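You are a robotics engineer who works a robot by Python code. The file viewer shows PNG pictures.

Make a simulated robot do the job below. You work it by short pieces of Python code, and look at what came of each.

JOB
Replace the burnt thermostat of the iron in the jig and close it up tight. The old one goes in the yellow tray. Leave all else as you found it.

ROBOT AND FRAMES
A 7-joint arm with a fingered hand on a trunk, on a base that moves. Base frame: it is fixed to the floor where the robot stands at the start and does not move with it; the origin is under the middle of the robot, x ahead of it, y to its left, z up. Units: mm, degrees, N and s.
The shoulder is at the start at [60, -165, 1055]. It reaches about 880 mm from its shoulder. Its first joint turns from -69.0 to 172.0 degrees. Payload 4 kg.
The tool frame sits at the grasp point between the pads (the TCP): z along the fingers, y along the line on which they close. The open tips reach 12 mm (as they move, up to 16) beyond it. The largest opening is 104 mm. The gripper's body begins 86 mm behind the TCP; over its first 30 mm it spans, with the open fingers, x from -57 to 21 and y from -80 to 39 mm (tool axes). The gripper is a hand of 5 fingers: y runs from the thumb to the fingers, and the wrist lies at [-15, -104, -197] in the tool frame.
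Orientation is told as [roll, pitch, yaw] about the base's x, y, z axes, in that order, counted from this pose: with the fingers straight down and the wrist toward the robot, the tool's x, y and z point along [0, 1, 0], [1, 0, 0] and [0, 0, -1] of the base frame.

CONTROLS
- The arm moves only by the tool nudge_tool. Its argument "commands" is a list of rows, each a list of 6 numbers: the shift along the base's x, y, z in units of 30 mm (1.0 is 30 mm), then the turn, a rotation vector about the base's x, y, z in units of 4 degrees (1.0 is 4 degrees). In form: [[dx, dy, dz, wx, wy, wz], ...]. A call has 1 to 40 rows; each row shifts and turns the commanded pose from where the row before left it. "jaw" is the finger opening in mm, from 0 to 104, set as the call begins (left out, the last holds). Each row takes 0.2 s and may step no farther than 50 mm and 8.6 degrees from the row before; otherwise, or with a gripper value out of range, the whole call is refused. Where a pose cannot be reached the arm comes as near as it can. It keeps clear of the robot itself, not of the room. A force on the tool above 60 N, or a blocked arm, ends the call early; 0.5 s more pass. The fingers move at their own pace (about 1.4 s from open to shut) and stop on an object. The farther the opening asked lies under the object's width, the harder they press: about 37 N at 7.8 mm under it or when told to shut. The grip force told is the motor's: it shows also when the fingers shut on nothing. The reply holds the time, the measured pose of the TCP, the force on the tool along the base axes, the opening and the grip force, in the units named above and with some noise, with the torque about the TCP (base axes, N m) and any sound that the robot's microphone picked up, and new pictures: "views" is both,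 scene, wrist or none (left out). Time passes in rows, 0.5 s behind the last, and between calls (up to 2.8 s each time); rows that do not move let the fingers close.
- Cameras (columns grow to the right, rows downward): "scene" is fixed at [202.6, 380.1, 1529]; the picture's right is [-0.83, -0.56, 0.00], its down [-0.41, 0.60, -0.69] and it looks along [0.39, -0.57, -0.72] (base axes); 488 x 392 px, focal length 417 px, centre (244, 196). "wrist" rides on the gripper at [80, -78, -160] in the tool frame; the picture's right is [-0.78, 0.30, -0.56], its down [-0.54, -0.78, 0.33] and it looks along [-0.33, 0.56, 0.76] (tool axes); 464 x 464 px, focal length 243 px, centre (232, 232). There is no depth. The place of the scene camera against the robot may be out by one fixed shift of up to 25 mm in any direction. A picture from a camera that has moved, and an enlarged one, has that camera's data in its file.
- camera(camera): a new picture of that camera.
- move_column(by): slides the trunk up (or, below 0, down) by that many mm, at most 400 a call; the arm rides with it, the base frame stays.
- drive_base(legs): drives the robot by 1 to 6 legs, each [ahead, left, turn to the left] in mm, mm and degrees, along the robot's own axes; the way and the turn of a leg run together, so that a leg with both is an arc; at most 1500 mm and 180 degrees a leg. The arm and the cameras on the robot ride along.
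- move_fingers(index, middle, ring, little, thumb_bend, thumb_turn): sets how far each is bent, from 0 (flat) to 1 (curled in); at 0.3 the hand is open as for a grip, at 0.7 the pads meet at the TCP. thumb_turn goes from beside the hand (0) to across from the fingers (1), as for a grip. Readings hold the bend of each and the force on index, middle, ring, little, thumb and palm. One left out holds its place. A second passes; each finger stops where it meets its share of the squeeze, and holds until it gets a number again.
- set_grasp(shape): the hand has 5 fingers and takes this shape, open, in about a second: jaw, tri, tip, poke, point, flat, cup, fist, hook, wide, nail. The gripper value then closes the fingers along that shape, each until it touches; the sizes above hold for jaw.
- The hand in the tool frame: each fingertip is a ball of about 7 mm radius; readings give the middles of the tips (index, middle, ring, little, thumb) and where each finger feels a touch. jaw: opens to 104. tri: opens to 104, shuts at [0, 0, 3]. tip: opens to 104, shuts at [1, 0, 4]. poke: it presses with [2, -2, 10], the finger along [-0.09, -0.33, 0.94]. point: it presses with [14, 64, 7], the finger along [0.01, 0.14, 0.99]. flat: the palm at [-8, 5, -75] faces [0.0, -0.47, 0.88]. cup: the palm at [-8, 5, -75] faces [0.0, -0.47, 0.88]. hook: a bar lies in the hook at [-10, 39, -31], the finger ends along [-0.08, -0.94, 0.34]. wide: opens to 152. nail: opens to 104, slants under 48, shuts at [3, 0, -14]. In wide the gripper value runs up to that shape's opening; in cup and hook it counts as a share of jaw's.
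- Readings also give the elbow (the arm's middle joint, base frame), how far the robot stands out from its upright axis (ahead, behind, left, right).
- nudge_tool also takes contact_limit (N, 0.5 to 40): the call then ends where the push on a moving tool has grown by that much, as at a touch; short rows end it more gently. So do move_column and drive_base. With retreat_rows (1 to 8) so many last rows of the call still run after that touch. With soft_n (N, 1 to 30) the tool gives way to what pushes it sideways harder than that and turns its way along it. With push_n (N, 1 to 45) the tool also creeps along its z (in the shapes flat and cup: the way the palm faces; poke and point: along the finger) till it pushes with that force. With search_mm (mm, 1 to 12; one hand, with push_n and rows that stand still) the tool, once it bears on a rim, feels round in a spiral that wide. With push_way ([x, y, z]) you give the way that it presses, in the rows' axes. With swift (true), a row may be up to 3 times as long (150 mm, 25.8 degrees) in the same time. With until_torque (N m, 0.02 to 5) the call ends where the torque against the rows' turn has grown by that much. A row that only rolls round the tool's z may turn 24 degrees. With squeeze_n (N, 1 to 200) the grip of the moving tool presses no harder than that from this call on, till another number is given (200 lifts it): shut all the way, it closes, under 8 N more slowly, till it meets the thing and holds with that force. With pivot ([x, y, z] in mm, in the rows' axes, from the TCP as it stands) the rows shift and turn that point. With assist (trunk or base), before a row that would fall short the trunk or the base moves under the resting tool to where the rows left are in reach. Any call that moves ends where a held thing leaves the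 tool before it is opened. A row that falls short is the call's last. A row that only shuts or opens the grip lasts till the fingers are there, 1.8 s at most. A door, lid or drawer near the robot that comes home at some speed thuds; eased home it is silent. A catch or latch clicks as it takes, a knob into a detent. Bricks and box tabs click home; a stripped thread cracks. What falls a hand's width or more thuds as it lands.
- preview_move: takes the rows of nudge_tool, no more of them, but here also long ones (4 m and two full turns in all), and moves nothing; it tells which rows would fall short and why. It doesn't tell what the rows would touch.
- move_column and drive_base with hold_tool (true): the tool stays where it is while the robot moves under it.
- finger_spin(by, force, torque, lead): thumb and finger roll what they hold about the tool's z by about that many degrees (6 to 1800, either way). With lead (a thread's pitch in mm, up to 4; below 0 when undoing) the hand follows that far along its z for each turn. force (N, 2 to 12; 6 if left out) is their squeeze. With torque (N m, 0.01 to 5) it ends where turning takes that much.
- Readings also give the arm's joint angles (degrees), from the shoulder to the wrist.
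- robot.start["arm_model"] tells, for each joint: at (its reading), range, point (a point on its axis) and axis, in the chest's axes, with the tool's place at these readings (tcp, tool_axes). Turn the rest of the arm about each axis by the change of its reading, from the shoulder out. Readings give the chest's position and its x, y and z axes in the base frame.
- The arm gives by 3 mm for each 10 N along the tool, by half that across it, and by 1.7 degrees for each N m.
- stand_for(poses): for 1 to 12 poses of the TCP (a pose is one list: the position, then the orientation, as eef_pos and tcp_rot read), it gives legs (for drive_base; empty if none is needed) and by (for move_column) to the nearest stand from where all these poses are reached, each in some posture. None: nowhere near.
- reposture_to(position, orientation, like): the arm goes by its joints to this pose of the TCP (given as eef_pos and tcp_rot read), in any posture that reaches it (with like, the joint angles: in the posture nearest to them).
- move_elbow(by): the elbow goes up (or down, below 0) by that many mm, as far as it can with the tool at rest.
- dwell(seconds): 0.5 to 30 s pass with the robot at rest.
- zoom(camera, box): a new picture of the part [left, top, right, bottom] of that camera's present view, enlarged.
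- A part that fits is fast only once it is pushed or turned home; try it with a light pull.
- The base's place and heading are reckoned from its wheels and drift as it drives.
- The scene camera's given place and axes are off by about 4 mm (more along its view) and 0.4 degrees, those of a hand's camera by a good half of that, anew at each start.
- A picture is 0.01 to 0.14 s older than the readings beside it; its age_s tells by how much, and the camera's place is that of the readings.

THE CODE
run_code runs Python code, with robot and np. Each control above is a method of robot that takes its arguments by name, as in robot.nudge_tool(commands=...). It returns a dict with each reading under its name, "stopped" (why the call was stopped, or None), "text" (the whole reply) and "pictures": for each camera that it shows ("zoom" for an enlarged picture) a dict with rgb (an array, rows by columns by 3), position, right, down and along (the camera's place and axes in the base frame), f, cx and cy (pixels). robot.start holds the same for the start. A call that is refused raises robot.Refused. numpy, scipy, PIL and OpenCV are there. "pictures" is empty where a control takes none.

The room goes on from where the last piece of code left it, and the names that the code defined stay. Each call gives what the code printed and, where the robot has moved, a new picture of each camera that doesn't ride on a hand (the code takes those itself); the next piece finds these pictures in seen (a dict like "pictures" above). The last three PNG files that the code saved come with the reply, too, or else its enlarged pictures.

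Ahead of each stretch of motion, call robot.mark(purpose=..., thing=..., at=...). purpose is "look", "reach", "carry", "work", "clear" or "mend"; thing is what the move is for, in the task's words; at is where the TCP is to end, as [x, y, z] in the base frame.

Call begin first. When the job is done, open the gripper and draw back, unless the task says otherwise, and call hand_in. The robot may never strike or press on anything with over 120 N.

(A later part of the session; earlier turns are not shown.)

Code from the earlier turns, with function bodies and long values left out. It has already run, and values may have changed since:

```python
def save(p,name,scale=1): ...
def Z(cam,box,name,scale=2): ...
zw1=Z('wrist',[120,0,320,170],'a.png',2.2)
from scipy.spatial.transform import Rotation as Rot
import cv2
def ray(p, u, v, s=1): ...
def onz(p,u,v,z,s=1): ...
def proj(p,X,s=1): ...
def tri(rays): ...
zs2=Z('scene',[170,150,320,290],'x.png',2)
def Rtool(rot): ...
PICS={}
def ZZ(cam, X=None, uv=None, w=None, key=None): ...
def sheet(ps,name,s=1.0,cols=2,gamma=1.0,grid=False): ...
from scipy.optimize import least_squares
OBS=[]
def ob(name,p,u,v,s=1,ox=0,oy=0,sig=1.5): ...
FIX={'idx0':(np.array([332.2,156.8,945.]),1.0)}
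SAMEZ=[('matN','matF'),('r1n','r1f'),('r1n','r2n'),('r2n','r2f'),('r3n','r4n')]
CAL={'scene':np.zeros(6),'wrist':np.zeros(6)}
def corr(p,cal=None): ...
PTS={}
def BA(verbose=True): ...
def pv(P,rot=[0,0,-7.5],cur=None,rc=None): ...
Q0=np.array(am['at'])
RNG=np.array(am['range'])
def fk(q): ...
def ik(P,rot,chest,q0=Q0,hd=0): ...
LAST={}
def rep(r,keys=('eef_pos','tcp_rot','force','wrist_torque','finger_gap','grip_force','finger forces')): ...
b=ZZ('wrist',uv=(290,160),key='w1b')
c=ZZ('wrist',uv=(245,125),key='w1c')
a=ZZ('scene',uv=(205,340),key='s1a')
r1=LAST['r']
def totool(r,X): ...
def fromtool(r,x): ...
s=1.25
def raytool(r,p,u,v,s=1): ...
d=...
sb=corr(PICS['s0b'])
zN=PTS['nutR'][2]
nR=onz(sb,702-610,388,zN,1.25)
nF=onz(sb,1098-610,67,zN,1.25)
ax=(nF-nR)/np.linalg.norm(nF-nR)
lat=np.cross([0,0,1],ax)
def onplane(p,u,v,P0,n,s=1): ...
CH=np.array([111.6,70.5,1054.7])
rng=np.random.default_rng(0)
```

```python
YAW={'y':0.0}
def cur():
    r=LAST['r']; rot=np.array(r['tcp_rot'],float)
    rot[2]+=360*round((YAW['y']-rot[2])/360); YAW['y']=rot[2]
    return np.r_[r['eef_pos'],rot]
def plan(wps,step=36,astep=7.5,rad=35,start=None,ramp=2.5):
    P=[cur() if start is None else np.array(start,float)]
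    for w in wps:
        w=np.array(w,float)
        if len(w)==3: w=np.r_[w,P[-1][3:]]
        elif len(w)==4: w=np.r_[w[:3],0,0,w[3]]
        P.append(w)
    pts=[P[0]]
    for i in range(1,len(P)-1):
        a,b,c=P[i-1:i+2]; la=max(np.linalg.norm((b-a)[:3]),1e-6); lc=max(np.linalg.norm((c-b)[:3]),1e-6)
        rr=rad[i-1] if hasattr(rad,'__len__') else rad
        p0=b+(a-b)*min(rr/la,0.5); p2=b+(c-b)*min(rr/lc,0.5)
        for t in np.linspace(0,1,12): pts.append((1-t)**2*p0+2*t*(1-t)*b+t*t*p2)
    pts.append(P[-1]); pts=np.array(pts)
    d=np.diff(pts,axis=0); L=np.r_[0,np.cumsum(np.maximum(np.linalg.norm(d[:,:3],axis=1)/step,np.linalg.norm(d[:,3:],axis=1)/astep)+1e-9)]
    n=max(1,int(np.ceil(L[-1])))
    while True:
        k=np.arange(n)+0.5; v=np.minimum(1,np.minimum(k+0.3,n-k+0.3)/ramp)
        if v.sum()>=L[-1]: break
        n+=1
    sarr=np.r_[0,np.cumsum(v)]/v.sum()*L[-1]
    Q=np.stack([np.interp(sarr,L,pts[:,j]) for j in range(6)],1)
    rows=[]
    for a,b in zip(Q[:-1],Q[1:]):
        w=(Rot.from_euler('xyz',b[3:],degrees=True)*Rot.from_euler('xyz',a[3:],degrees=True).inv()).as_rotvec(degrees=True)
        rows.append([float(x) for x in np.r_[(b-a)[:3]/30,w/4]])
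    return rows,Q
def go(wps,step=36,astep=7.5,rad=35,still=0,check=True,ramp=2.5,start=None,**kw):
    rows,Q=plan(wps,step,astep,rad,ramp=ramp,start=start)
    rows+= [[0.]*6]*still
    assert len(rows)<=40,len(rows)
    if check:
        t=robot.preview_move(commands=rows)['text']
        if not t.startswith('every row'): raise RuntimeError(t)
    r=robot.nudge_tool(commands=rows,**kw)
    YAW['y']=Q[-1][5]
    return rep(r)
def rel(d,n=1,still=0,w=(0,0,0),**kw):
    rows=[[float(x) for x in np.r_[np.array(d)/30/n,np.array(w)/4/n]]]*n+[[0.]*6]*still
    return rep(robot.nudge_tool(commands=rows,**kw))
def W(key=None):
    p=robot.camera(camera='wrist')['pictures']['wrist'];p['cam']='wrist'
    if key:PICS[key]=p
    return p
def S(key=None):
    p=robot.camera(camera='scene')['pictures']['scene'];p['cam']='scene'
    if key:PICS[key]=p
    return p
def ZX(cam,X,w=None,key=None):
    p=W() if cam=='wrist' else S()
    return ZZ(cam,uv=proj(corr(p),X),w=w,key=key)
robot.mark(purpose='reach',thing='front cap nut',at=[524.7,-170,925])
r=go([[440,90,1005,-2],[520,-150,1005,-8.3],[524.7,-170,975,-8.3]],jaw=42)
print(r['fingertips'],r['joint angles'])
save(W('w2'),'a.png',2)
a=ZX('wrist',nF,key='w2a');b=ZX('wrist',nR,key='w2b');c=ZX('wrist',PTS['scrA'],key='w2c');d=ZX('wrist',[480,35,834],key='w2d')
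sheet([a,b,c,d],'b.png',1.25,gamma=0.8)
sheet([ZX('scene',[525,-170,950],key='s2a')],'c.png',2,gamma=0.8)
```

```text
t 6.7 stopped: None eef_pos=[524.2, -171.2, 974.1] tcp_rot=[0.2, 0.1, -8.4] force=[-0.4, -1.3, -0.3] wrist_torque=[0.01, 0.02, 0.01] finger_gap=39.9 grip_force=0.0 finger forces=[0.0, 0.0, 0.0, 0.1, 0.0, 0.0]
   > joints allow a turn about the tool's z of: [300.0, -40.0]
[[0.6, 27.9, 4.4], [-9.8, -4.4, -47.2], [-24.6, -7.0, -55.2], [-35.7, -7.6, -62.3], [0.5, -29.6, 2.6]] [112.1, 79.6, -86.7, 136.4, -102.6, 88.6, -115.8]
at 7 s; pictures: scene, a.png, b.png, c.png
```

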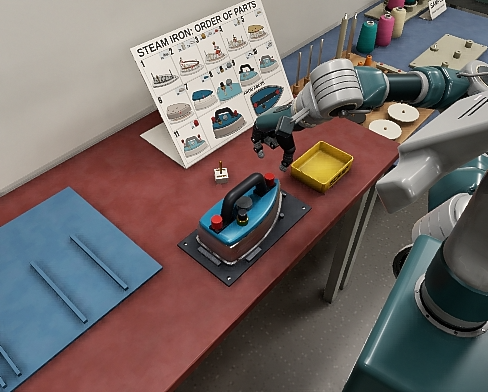

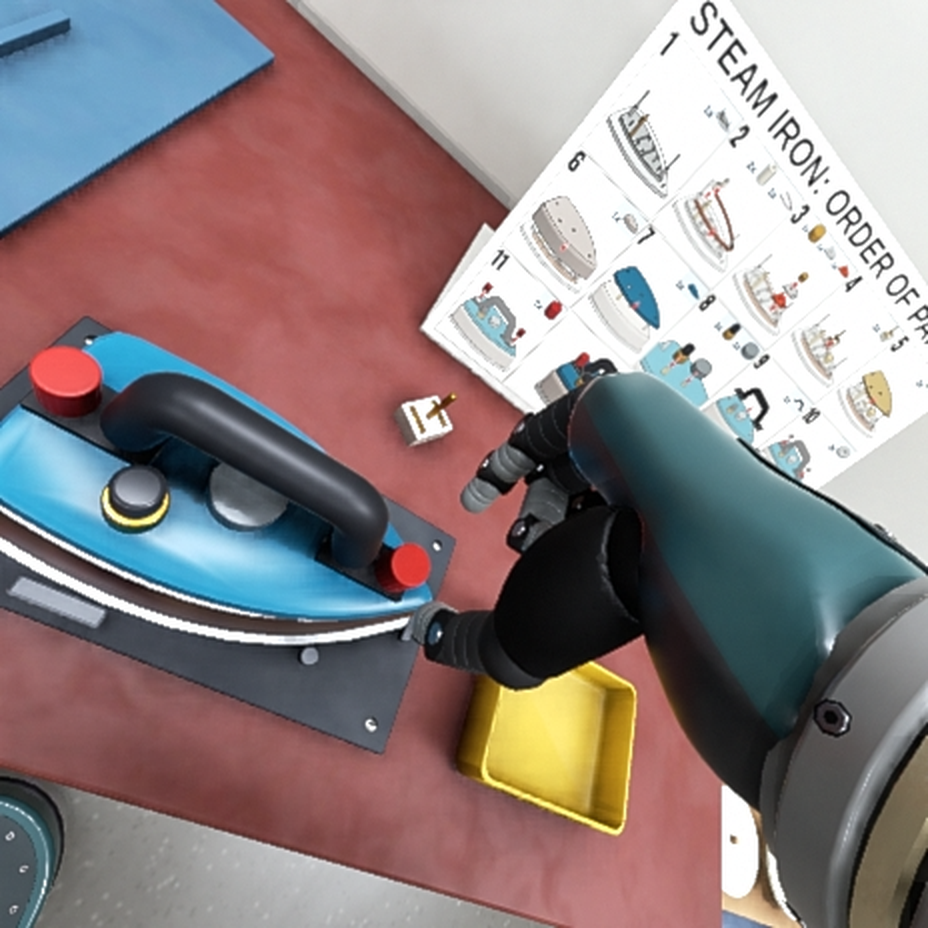

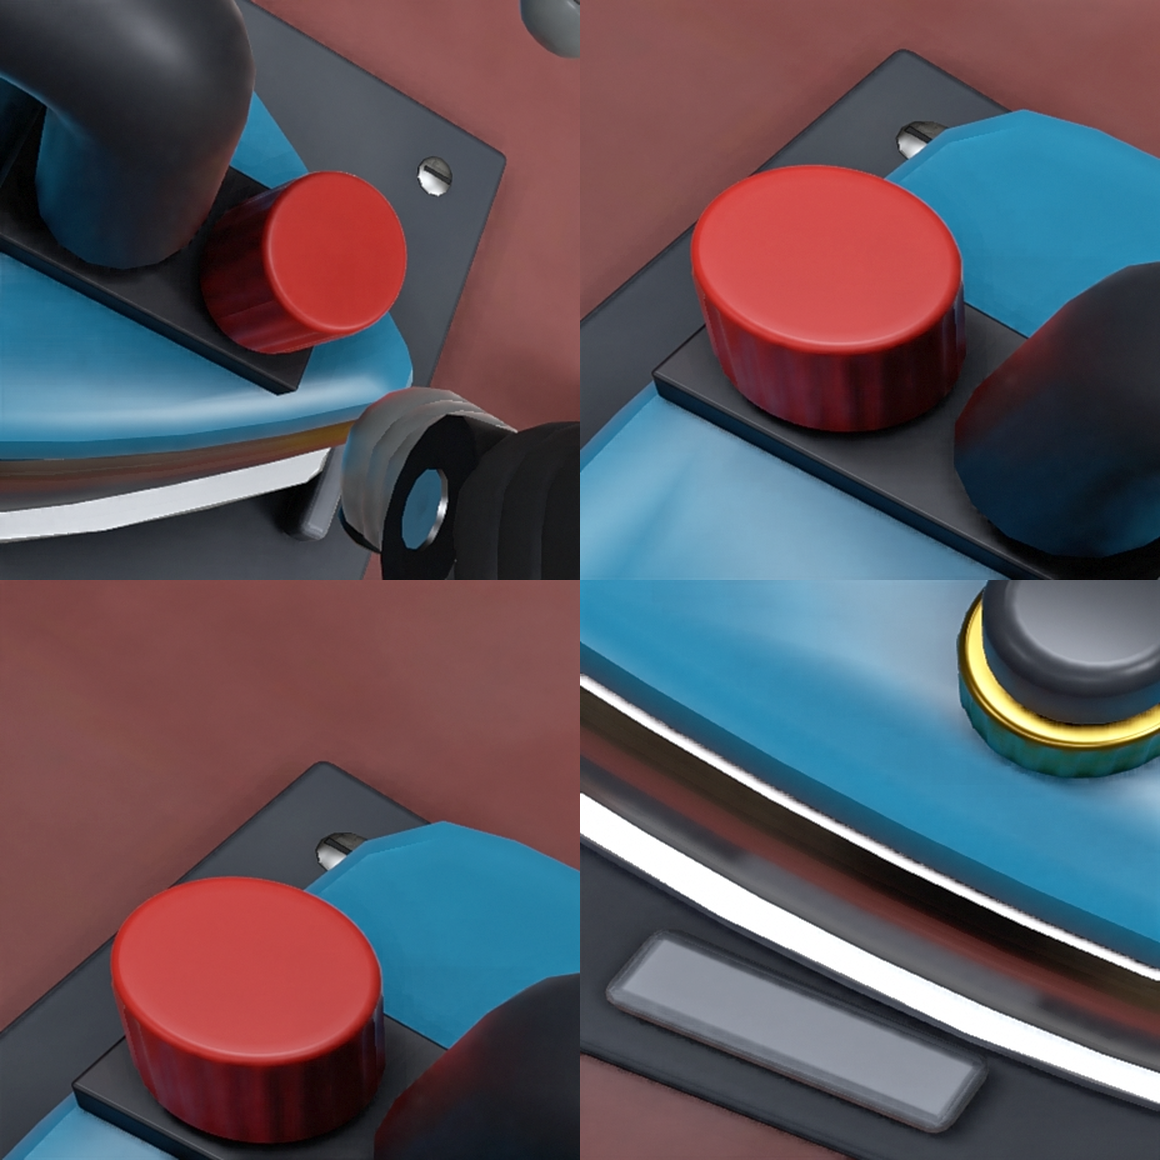

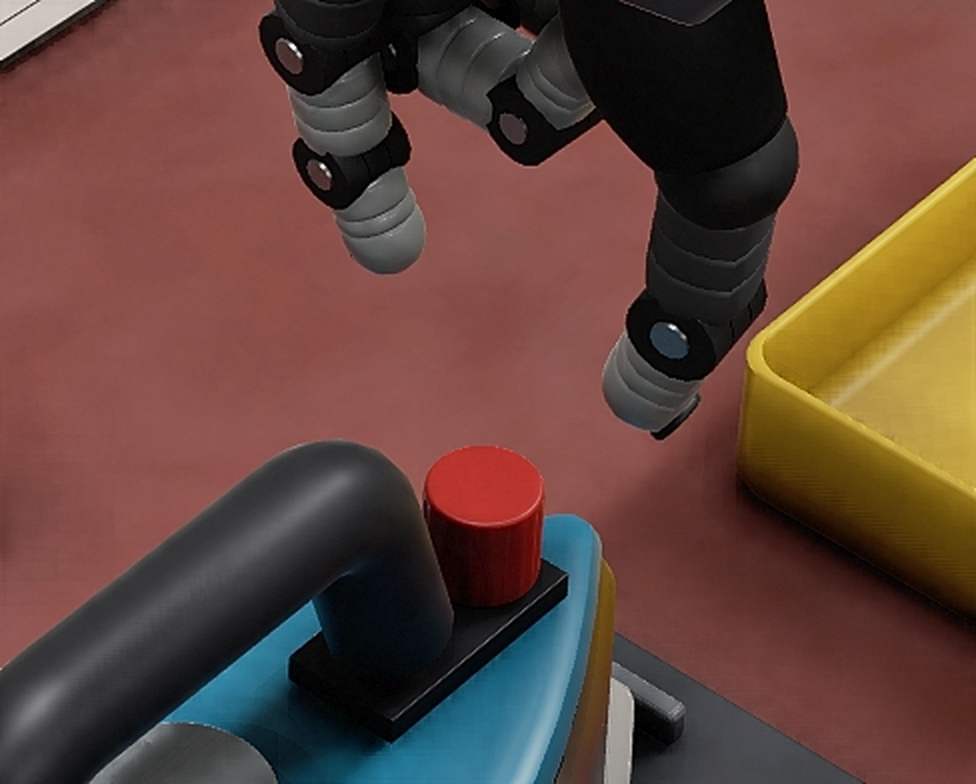

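```python
r2=LAST['r']
a=ZZ('wrist',uv=(185,355),key='w2e');b=ZZ('wrist',uv=(225,215),key='w2f');c=ZZ('wrist',uv=(95,248),key='w2g');d=ZZ('wrist',uv=(225,285),key='w2h')
sheet([a,b,c,d],'a.png',1.25,gamma=0.8)
a=ZZ('scene',uv=(285,220),key='s2b');b=ZZ('scene',uv=(215,170),key='s2c');c=ZZ('scene',uv=(235,260),key='s2d');d=ZZ('scene',uv=(320,168),key='s2e')
sheet([a,b,c,d],'b.png',1.25,gamma=0.8)
```

```text
at 7 s; pictures: a.png, b.png
```

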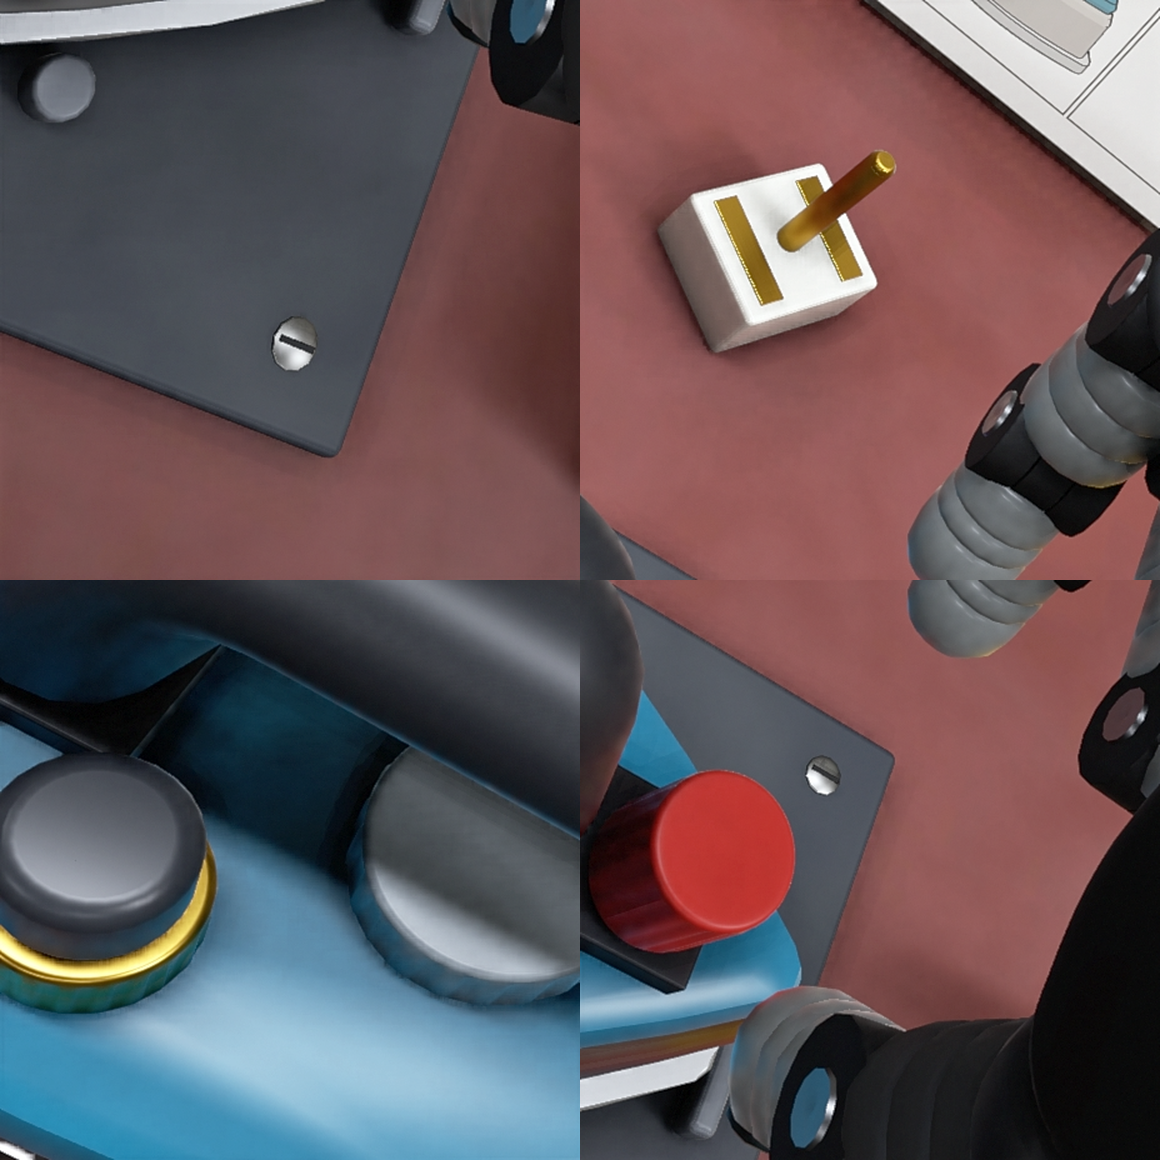

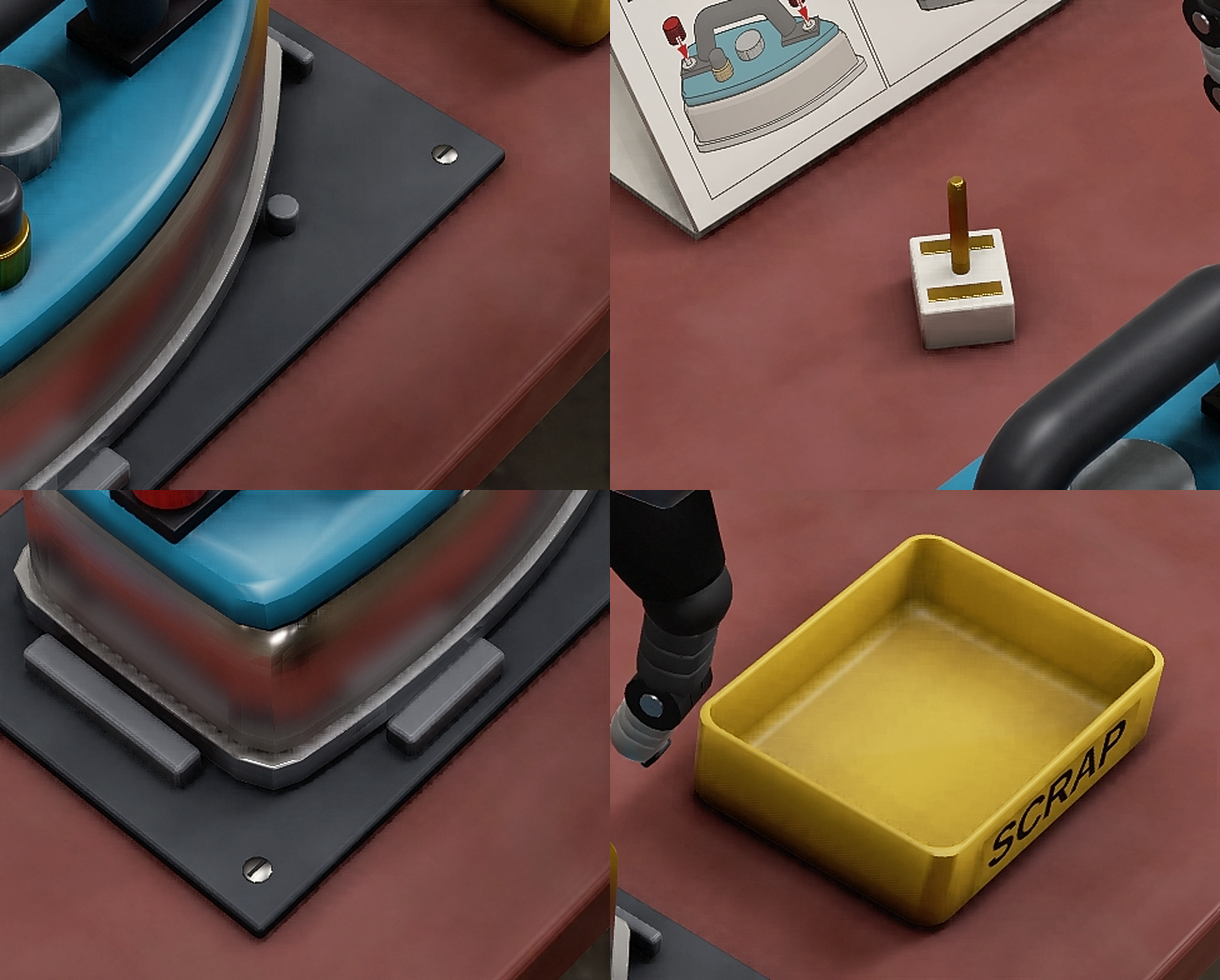

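```python
s=1.25
ob('nutF','w2a',335,254,s); ob('nutF','s2a',484,485,2); ob('nutF','s0b',1098,67,s,610); ob('nutR','w2b',828,257,s,580)
ob('scrC','w2e',295,344,s); ob('scrC','s2b',444,154,s); ob('jpin','w2e',62,86,s); ob('jpin','s2b',283,207,s)
ob('thTop','w2f',883,162,s,580); ob('thTop','s2c',956,180,s,610)
ob('thA','w2f',693,194,s,580); ob('thA','s2c',920,314,s,610); ob('thB','w2f',749,324,s,580); ob('thB','s2c',1015,302,s,610)
ob('thC','w2f',877,285,s,580); ob('thC','s2c',1002,229,s,610); ob('thD','w2f',822,164,s,580); ob('thD','s2c',909,238,s,610)
ob('btn','w2g',95,826,s,0,580,sig=3); ob('btn','s0b',896,339,s,610)
ob('jigA','w2b',903,50,s,580,sig=2); ob('jigA','s0a',360,168,s,sig=2)
ob('ftR','w2b',655,374,s,580); ob('ftR',zs2,334,459,2,sig=1)
ob('ftF','w2a',300,378,s); ob('ftF','s2a',568,573,2)
ob('idx2','s2a',386,233,2,sig=3); ob('thb2','s2a',643,388,2,sig=4); ob('idx2','w2h',967,598,s,580,580,sig=5)
FIX['idx2']=(fromtool(r2,r2['fingertips'][0]),0.7); FIX['thb2']=(fromtool(r2,r2['fingertips'][4]),1.0); FIX['idx0']=(FIX['idx0'][0],3)
SAMEZ+=[('nutF','nutR'),('scrA','scrC'),('thA','thB'),('thB','thC'),('thC','thD'),('ftR','ftF')]
for k in('w0a','w0b','w0c','w0d'): PICS[k]['pre']=True
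zw1['pre']=True
CAL['pre']=np.zeros(3)
_corr=corr
def corr(p,cal=None):
    cal=CAL if cal is None else cal
    q=_corr(p,cal)
    if p.get('pre'):
        e=cal['pre']; Rz=Rot.from_euler('z',e[2],degrees=True).as_matrix(); c=np.array([60,35,0.])
        q['position']=Rz@(q['position']-c)+c+[e[0],e[1],0]
        for k in('right','down','along'): q[k]=Rz@q[k]
    return q
def BA(verbose=True,only=None):
    names=sorted({o[0] for o in OBS}); names=[n for n in names if n in FIX or sum(o[0]==n for o in OBS)>1]
    x0=[CAL['scene'],CAL['wrist'],CAL['pre']]
    for n in names:
        x0.append(FIX[n][0] if n in FIX else PTS[n] if n in PTS else tri([ray(corr(o[1]),o[2],o[3]) for o in OBS if o[0]==n])[0])
    x0=np.concatenate(x0); ix={n:15+3*i for i,n in enumerate(names)}
    use=[o for o in OBS if o[0] in ix]
    def f(x):
        cal={'scene':x[:6],'wrist':x[6:12],'pre':x[12:15]}; r=[]; cc={}
        for n,p,u,v,sg in use:
            if id(p) not in cc: cc[id(p)]=corr(p,cal)
            X=x[ix[n]:ix[n]+3]
            if p['cam']=='wrist': sg=np.hypot(sg,p['f']*np.hypot(0.001,0.2/np.linalg.norm(X-p['position'])))
            r+=list((proj(cc[id(p)],X)-[u,v])/sg)
        r+=list(x[:3]/14)+list(x[3:6]/0.4)+list(x[6:9]/2)+list(x[9:12]/0.22)+list(x[12:15]/[2,2,0.4])
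        for n,(X,sg) in FIX.items():
            if n in ix: r+=list((x[ix[n]:ix[n]+3]-X)/sg)
        for a,b in SAMEZ:
            if a in ix and b in ix: r.append((x[ix[a]+2]-x[ix[b]+2])/0.3)
        return np.array(r)
    res=least_squares(f,x0,loss='soft_l1',f_scale=2); x=res.x
    CAL['scene']=x[:6].copy();CAL['wrist']=x[6:12].copy();CAL['pre']=x[12:15].copy()
    sd=np.sqrt(np.diag(np.linalg.inv(res.jac.T@res.jac)))
    for n in names: PTS[n]=x[ix[n]:ix[n]+3].copy()
    if verbose:
        print('scene',np.round(x[:6],2).tolist(),np.round(sd[:6],2).tolist());print('wrist',np.round(x[6:12],2).tolist(),np.round(sd[6:12],2).tolist(),'pre',np.round(x[12:15],2).tolist())
        r=f(x)
        for n in names:
            if only is None or n in only: print(n,PTS[n],'sd',sd[ix[n]:ix[n]+3],'res',[round(float(np.hypot(*r[2*i:2*i+2])),1) for i,o in enumerate(use) if o[0]==n], (PTS[n]-FIX[n][0]) if n in FIX else '')
BA()
```

```text
scene [-13.25, -5.88, 12.38, -0.06, 0.03, 0.04] [3.11, 2.85, 2.19, 0.18, 0.21, 0.13]
wrist [-2.37, 2.38, -0.66, -0.0, -0.12, -0.13] [1.0, 0.95, 1.85, 0.14, 0.13, 0.1] pre [1.18, -1.12, -0.14]
btn [519.4 -58.2 925.2] sd [1.2 1.3 1.8] res [1.2, 1.2] 
ftF [ 518.  -183.7  902.2] sd [1.2 1.5 1.8] res [1.3, 1.9] 
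ftR [540.8  -6.9 902.3] sd [1.2 1.3 1.8] res [0.5, 1.4] 
idx0 [331.7 156.9 944.9] sd [2.1 2.2 2.9] res [0.1] [-0.5  0.1 -0.1]
idx2 [ 552.  -175.   969.9] sd [0.7 0.7 0.7] res [0.2, 0.6] [ 0.1 -0.4  0.3]
jigA [630.9  19.1 825.2] sd [1.4 1.4 1.9] res [0.1, 0.2] 
jpin [ 488.2 -166.8  834.6] sd [1.2 1.5 2.2] res [0.2, 0.3] 
matF [952.   33.1 829. ] sd [3.6 2.2 2.3] res [0.3, 0.4, 0.2] 
matN [615.8  80.  828.9] sd [1.8 1.6 2.3] res [0.9, 0.6] 
nutF [ 529.6 -174.6  923.4] sd [1.1 1.3 1.6] res [0.9, 0.8, 0.5] 
nutR [551.  -18.5 923.4] sd [1.1 1.3 1.6] res [0.3, 0.2, 0.0] 
r1f [824.2 130.7 837.8] sd [2.5 1.7 2.2] res [0.4, 0.1, 0.4] 
r1n [637.4 156.3 837.8] sd [1.9 1.5 2.2] res [1.0, 0.8, 0.8] 
r2f [837.6 218.9 837.8] sd [2.9 1.7 2.2] res [0.6, 0.3, 0.4] 
r2n [649.6 244.4 837.9] sd [2.  1.5 2.2] res [1.1, 0.1, 1.0] 
r3n [664.4 367.3 840.4] sd [2.6 1.6 2.6] res [0.4, 0.6, 0.6] 
r4n [667.7 391.6 840.4] sd [2.6 1.6 2.6] res [0.1, 0.4, 0.3] 
scrA [617.5   9.1 827.1] sd [1.8 1.6 2.1] res [0.6, 0.4] 
scrC [ 461.6 -218.4  827.1] sd [1.2 1.5 2.1] res [0.3, 0.4] 
thA [ 674.1 -173.6  837.8] sd [1.7 1.6 2.2] res [0.6, 0.8] 
thB [ 652.1 -193.7  837.9] sd [1.6 1.6 2.2] res [0.6, 0.7] 
thC [ 675.8 -219.3  837.9] sd [1.7 1.7 2.2] res [0.6, 0.6] 
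thD [ 697.8 -199.4  837.8] sd [1.7 1.7 2.2] res [0.4, 0.4] 
thTop [ 674.7 -196.2  876.2] sd [2.  1.9 2.6] res [0.7, 0.7] 
thb2 [ 495.4 -165.9  971.3] sd [0.9 1.  0.9] res [0.9] [ 0.4  0.4 -0.2]
at 7 s; pictures: none, as the robot has not moved
```

```python
YI=-7.8
def tcp_for(X,yaw,off=(0.6,-0.5)):
    R=Rtool([0,0,yaw]); return np.array(X,float)-R@np.array([off[0],off[1],0])
P=tcp_for([529.6,-174.6,920],YI)
r=go([[P[0],P[1],950,YI],[*P,YI]],step=14,rad=10,contact_limit=6)
print(r['fingertips']); r3=r
a=ZX('wrist',PTS['nutF'],key='w3a');b=ZX('scene',PTS['nutF'],key='s3a')
sheet([a],'a.png',2,gamma=0.8);sheet([b],'b.png',2,gamma=0.8)
print(proj(corr(a),PTS['nutF'],2),[proj(corr(a),fromtool(r,r['fingertips'][i]),2) for i in(0,4)],[proj(corr(b),fromtool(r,r['fingertips'][i]),2) for i in(0,4)])
```

```text
t 9.4 stopped: None eef_pos=[529.1, -176.7, 920.1] tcp_rot=[-0.2, -0.1, -7.9] force=[1.2, 0.0, -0.8] wrist_torque=[0.01, -0.03, 0.0] finger_gap=39.9 grip_force=0.0 finger forces=[0.0, 0.0, 0.1, 0.0, 0.0, 0.0]
   > joints allow a turn about the tool's z of: [300.0, -40.0]
[[0.6, 27.9, 4.4], [-9.8, -4.4, -47.2], [-24.6, -7.0, -55.2], [-35.7, -7.6, -62.3], [0.5, -29.6, 2.6]]
[463.8 464. ] [array([535.9, 164. ]), array([284.4, 920.4])] [array([371.5, 346.3]), array([626.3, 491.8])]
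at 9 s; pictures: scene, a.png, b.png
```

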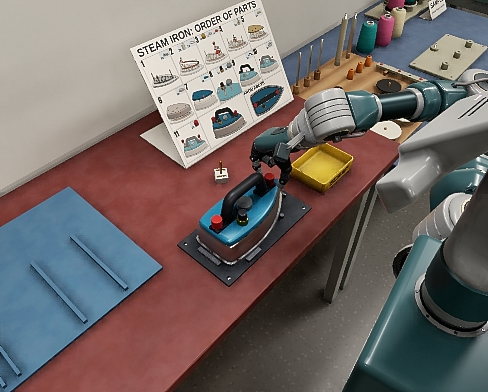

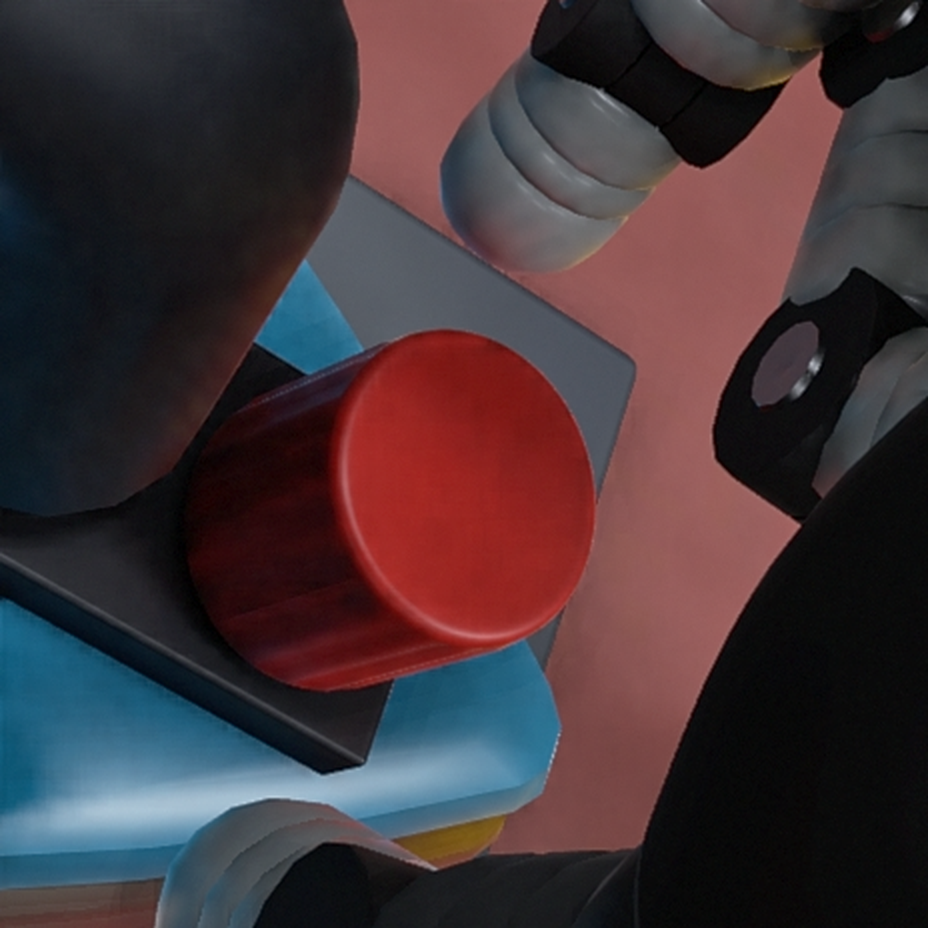

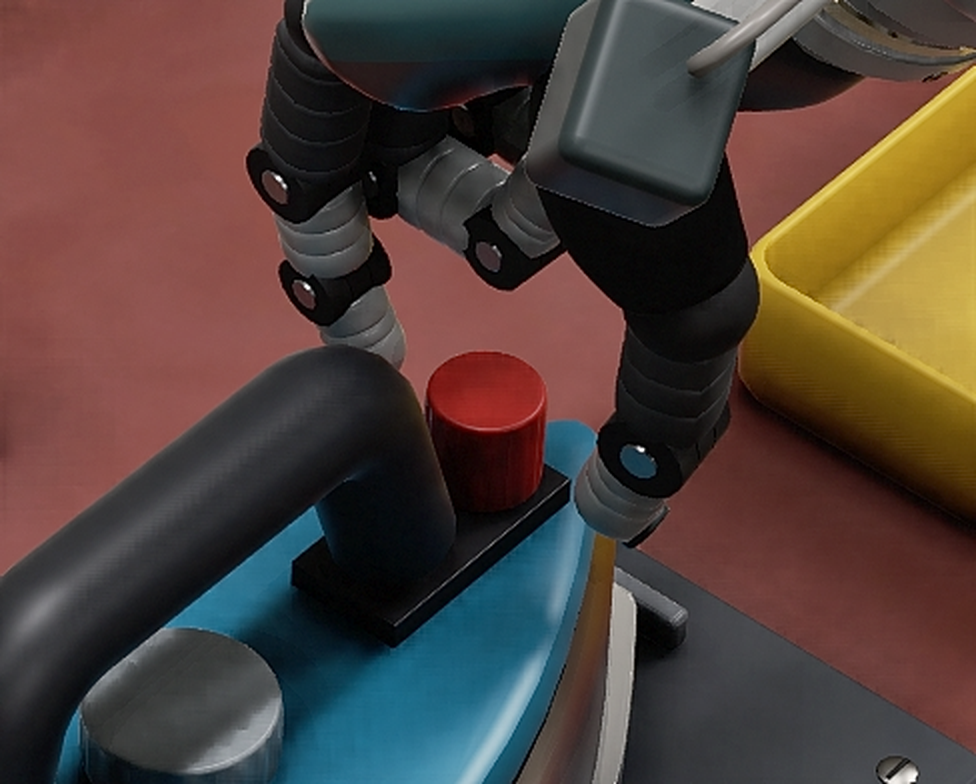

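```python
ob('nutF','w3a',464,487.5,2); ob('ftF','w3a',367,763,2); ob('idx3','w3a',535,178,2,sig=4); FIX['idx3']=(fromtool(r3,r3['fingertips'][0]),0.7)
BA(only=['nutF','nutR','ftF','ftR','idx2','idx3','thb2','scrC','btn'])
print(totool(r3,PTS['nutF']))
rs=[robot.camera(camera='wrist') for i in range(3)]
print(rs[0].keys()); print([x.get('eef_pos') for x in rs]); print([np.round(x['pictures']['wrist']['position'],2).tolist() for x in rs])
```

```text
scene [-14.81, -6.31, 11.6, -0.08, 0.14, 0.09] [3.15, 2.84, 2.13, 0.18, 0.21, 0.13]
wrist [-2.44, 1.2, -0.32, -0.19, -0.1, -0.25] [0.77, 0.79, 1.81, 0.14, 0.12, 0.1] pre [1.26, -1.02, -0.17]
btn [519.8 -58.2 925. ] sd [1.1 1.1 1.8] res [1.5, 1.6] 
ftF [ 517.  -184.2  901.9] sd [1.1 1.3 1.8] res [4.9, 0.8, 2.5] 
ftR [541.2  -7.  902. ] sd [1.1 1.2 1.8] res [0.4, 1.3] 
idx2 [ 552.1 -175.   970. ] sd [0.6 0.6 0.7] res [0.3, 0.8] [ 0.2 -0.3  0.4]
idx3 [ 556.6 -180.   915.7] sd [0.6 0.6 0.7] res [0.3] [-0.2 -0.1 -0.1]
nutF [ 529.6 -175.   923.1] sd [1.  1.2 1.6] res [0.8, 0.9, 0.6, 2.0] 
nutR [551.4 -18.6 923.1] sd [1.1 1.1 1.5] res [0.2, 0.1, 0.2] 
scrC [ 461.7 -219.2  826.1] sd [1.1 1.4 2.1] res [0.2, 0.4] 
thb2 [ 495.4 -166.   971.3] sd [0.9 0.9 0.9] res [0.8] [ 0.4  0.4 -0.2]
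[ 1.8  0.2 -3. ]
dict_keys(['stopped', 'text', 'taken', 'pictures'])
[None, None, None]
[[463.6, -85.1, 1079.9], [463.6, -85.1, 1079.9], [463.6, -85.1, 1079.9]]
at 9 s; pictures: none, as the robot has not moved
```

```python
r=rel([0.1,1.0,0])
robot.mark(purpose='work',thing='front cap nut: unscrew',at=[529.2,-175.7,925])
r=rep(robot.finger_spin(by=-360,force=10,lead=-1.0)); print(r['text'])
a=ZX('wrist',PTS['nutF'],key='w4a');b=ZX('scene',PTS['nutF'],key='s4a')
sheet([a],'a.png',2,gamma=0.8);sheet([b],'b.png',2,gamma=0.8)
```

```text
t 10.0 stopped: None eef_pos=[528.5, -174.4, 919.0] tcp_rot=[-0.2, -0.1, -7.9] force=[0.1, -0.1, -0.1] wrist_torque=[-0.02, 0.0, -0.03] finger_gap=39.9 grip_force=0.0 finger forces=[0.0, 0.1, 0.0, 0.1, 0.0, 0.0]
   > joints allow a turn about the tool's z of: [300.0, -40.0]
t 74.8 stopped: None eef_pos=[530.9, -174.2, 921.2] tcp_rot=[-0.8, -0.3, 11.5] force=[-0.3, -0.5, -0.1] wrist_torque=[0.02, 0.02, 0.01] finger_gap=19.4 grip_force=0.1 finger forces=[0.7, 0.0, 0.0, 0.0, 1.4, 0.0]
   > mean force: [-1.0, 0.41, -0.35]
   > touch: [[2.7, 9.1, 4.2], -, -, -, [0.1, -10.5, 1.9]]
   > fingers rolled: -291.0
   > strokes: 7
time: 74.8
eef_pos: [530.9, -174.2, 921.2]
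tcp_rot: [-0.8, -0.3, 11.5]
force: [-0.3, -0.5, -0.1]
mean force: [-1.0, 0.41, -0.35]
wrist_torque: [0.02, 0.02, 0.01]
finger_gap: 19.4
grip_force: 0.1
shape: tip
bend: [0.63, 1.0, 1.0, 1.0, 0.62, 1.0]
finger forces: [0.7, 0.0, 0.0, 0.0, 1.4, 0.0]
fingertips: [[1.1, 15.8, 4.2], [-7.6, -2.3, -58.5], [-25.1, -3.9, -65.2], [-36.7, -5.0, -68.6], [1.2, -16.4, 2.9]]
touch: [[2.7, 9.1, 4.2], -, -, -, [0.1, -10.5, 1.9]]
joint angles: [80.4, 86.5, -65.7, 135.6, -103.9, 71.8, -140.1]
elbow: [212.4, -433.5, 1055.1]
trunk travel left (down, up): [-550.0, 360.0]
robot x, y, heading: [108.0, 75.5, 0.1]
stands out: [464.0, 240.0, 240.0, 576.0]
chest position: [111.1, 68.1, 1056.0]
chest axes: [[1.0, 0.0022, -0.0011], [-0.0022, 1.0, 0.0035], [0.0011, -0.0035, 1.0]]
fingers rolled: -291.0
strokes: 7
at 75 s; pictures: scene, a.png, b.png
```

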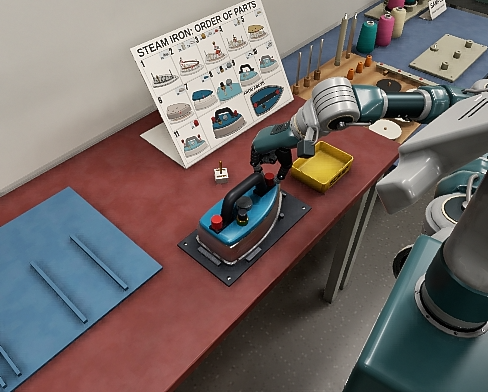

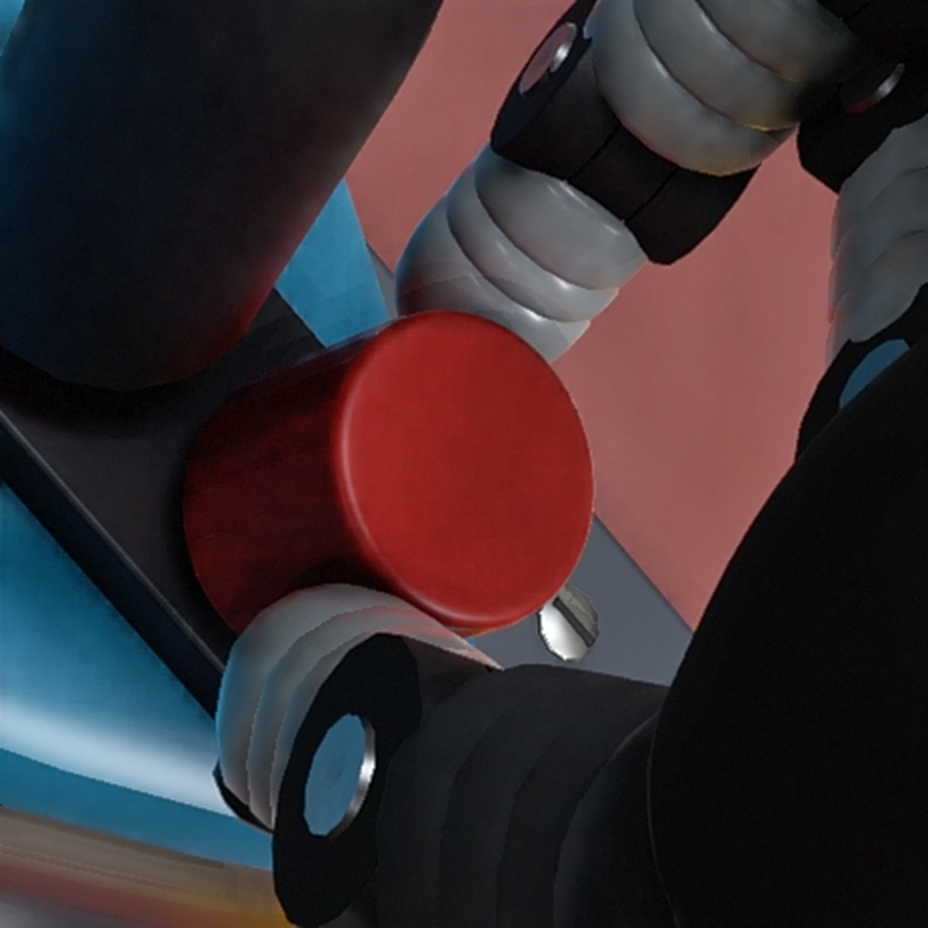

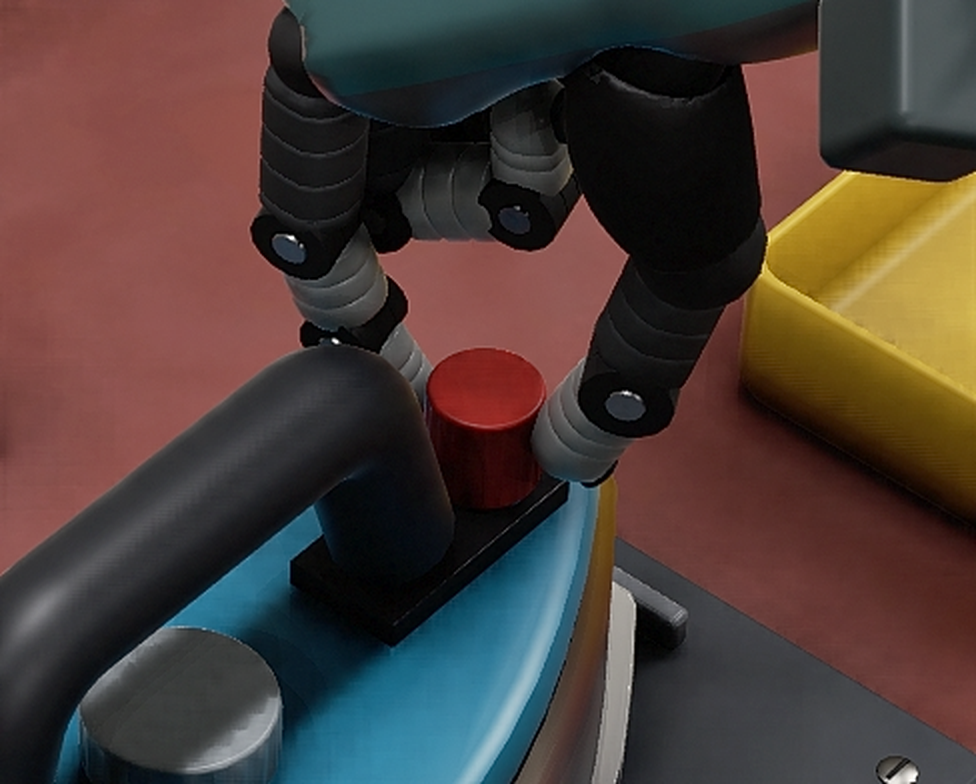

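```python
import time
def nuttop(p,X,rad=10.0):
    # centre of the bright red top face by silhouette of the far rim and sides
    q=corr(p); a=p['rgb'].astype(float); red=(a[...,0]>1.9*a[...,1]+25)&(a[...,0]>110)
    c=proj(q,X); k=q['f']/((X-q['position'])@q['along'])
    yy,xx=np.mgrid[:a.shape[0],:a.shape[1]]
    m=red&(np.hypot(xx-c[0],yy-c[1])<k*14)
    n,l,stt,cen=cv2.connectedComponentsWithStats(m.astype('uint8')); i=1+np.argmax(stt[1:,4])
    return cen[i]+0.5,stt[i]
for k in('s3a','s4a'):
    c,stt=nuttop(PICS[k],PTS['nutF']); print(k,c,stt,onplane(corr(PICS[k]),*c,PTS['nutF'],np.array([-.56,.83,0])))
t0=time.time()
r=rep(robot.finger_spin(by=-1800,force=6,lead=-1.0)); print(r['joint angles'],r['fingertips'],time.time()-t0)
a=ZX('wrist',PTS['nutF'],key='w5a');b=ZX('scene',PTS['nutF'],key='s5a')
c,stt=nuttop(b,PTS['nutF']+[0,0,3]); print(c,stt,onplane(corr(b),*c,PTS['nutF'],np.array([-.56,.83,0])))
sheet([a],'a.png',2,gamma=0.7);sheet([b],'b.png',2,gamma=0.7)
```

```text
s3a [248.9 200.1] [ 218  180   56   36 1257] [ 528.1 -176.   921.1]
s4a [245.3 201.8] [218 187  55  27 882] [ 529.1 -175.3  920.3]
t 141.5 stopped: None eef_pos=[531.4, -173.8, 921.3] tcp_rot=[-1.4, 0.0, 11.1] force=[-0.6, 0.3, -0.2] wrist_torque=[-0.01, -0.01, 0.0] finger_gap=27.6 grip_force=0.1 finger forces=[0.1, 0.0, 0.0, 0.0, 0.0, 0.1]
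   > mean force: [0.02, 0.18, 0.0]
   > fingers rolled: -359.0
   > strokes: 6
[90.5, 85.6, -75.7, 135.5, -104.3, 72.7, -139.0] [[1.0, 21.5, 3.7], [-8.0, -3.6, -46.5], [-25.1, -6.5, -54.5], [-36.2, -7.7, -61.8], [-0.3, -22.2, 3.4]] 138.955899477005
[245.7 197.7] [ 214  178   58   33 1020] [ 529.1 -175.3  922.2]
at 142 s; pictures: scene, a.png, b.png
```

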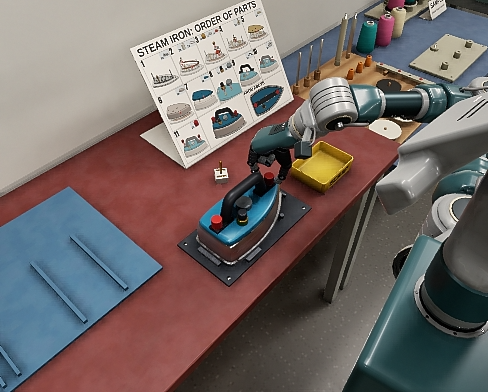

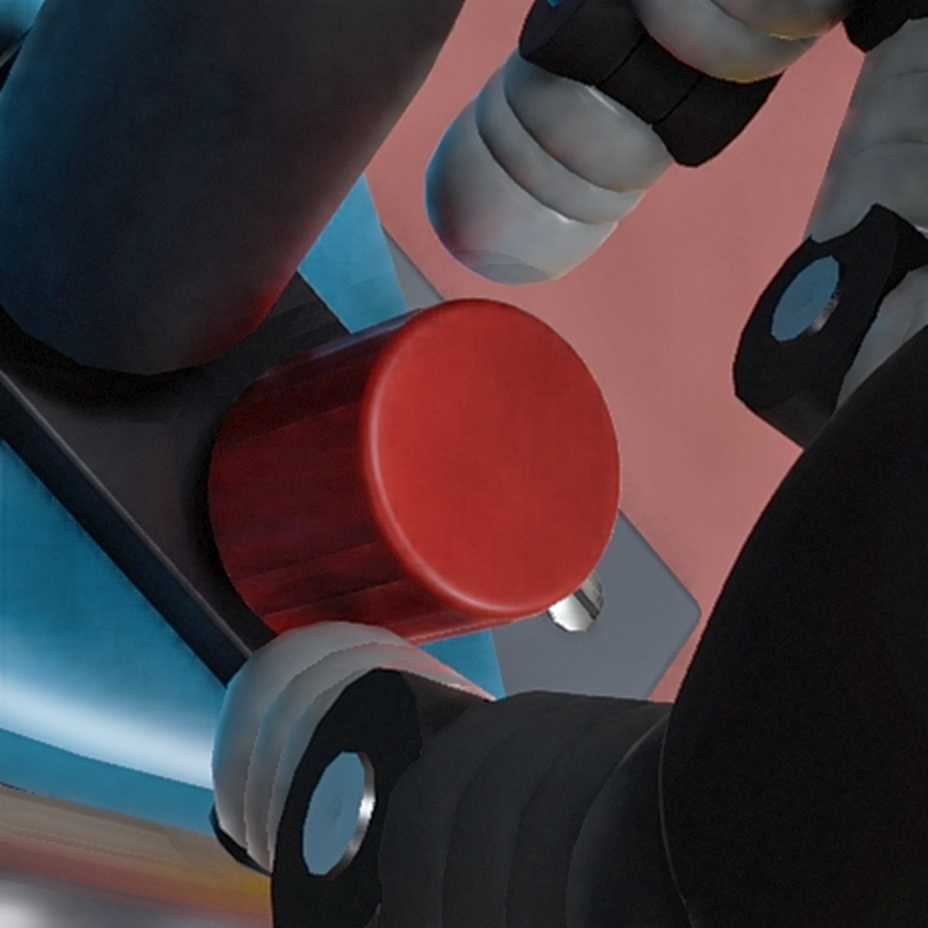

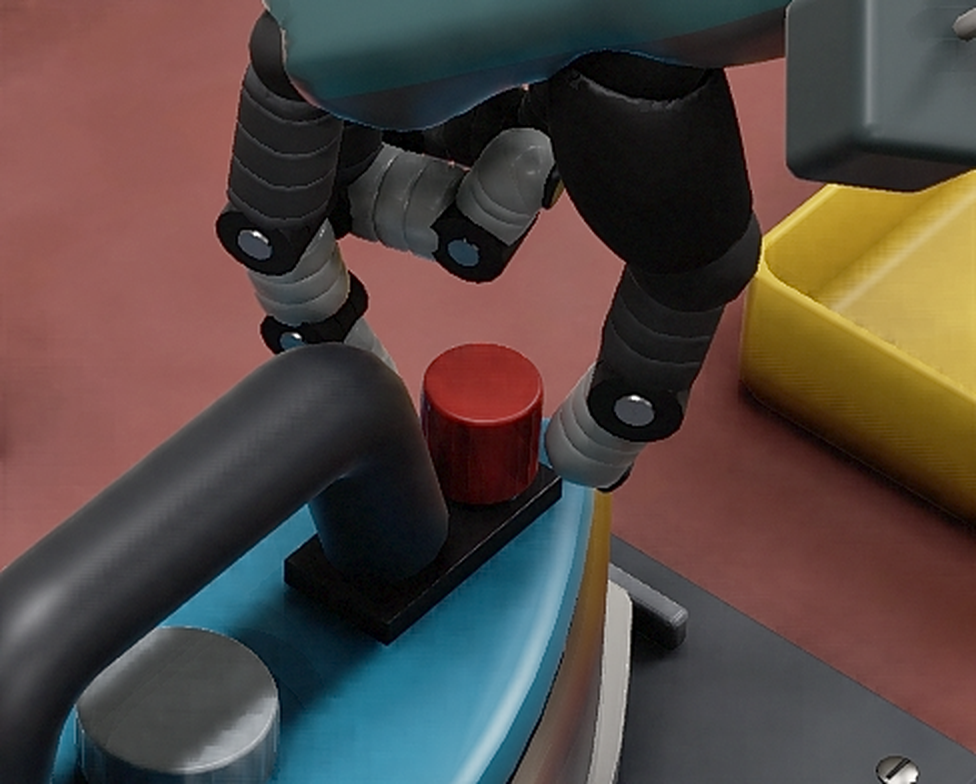

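```python
r=rep(robot.finger_spin(by=-1800,force=6,lead=-1.0)); print(r['joint angles'],r['fingertips'])
a=ZX('wrist',PTS['nutF'],key='w6a');b=ZX('scene',PTS['nutF'],key='s6a')
sheet([a],'a.png',2,gamma=0.7);sheet([b],'b.png',2,gamma=0.7)
```

```text
t 206.3 stopped: None eef_pos=[533.6, -175.3, 923.8] tcp_rot=[-2.0, 0.0, 10.9] force=[0.0, -0.3, -1.5] wrist_torque=[-0.03, -0.01, 0.01] finger_gap=24.2 grip_force=0.0 finger forces=[0.1, 0.0, 0.0, 0.0, 0.0, 0.0]
   > mean force: [-0.18, 0.18, -0.24]
   > fingers rolled: -351.0
   > strokes: 6
[92.3, 85.1, -77.1, 135.2, -104.6, 73.3, -138.9] [[0.7, 18.3, 3.9], [-8.0, -3.6, -46.5], [-25.1, -6.5, -54.5], [-36.2, -7.7, -61.8], [0.3, -19.9, 2.5]]
at 206 s; pictures: scene, a.png, b.png
```

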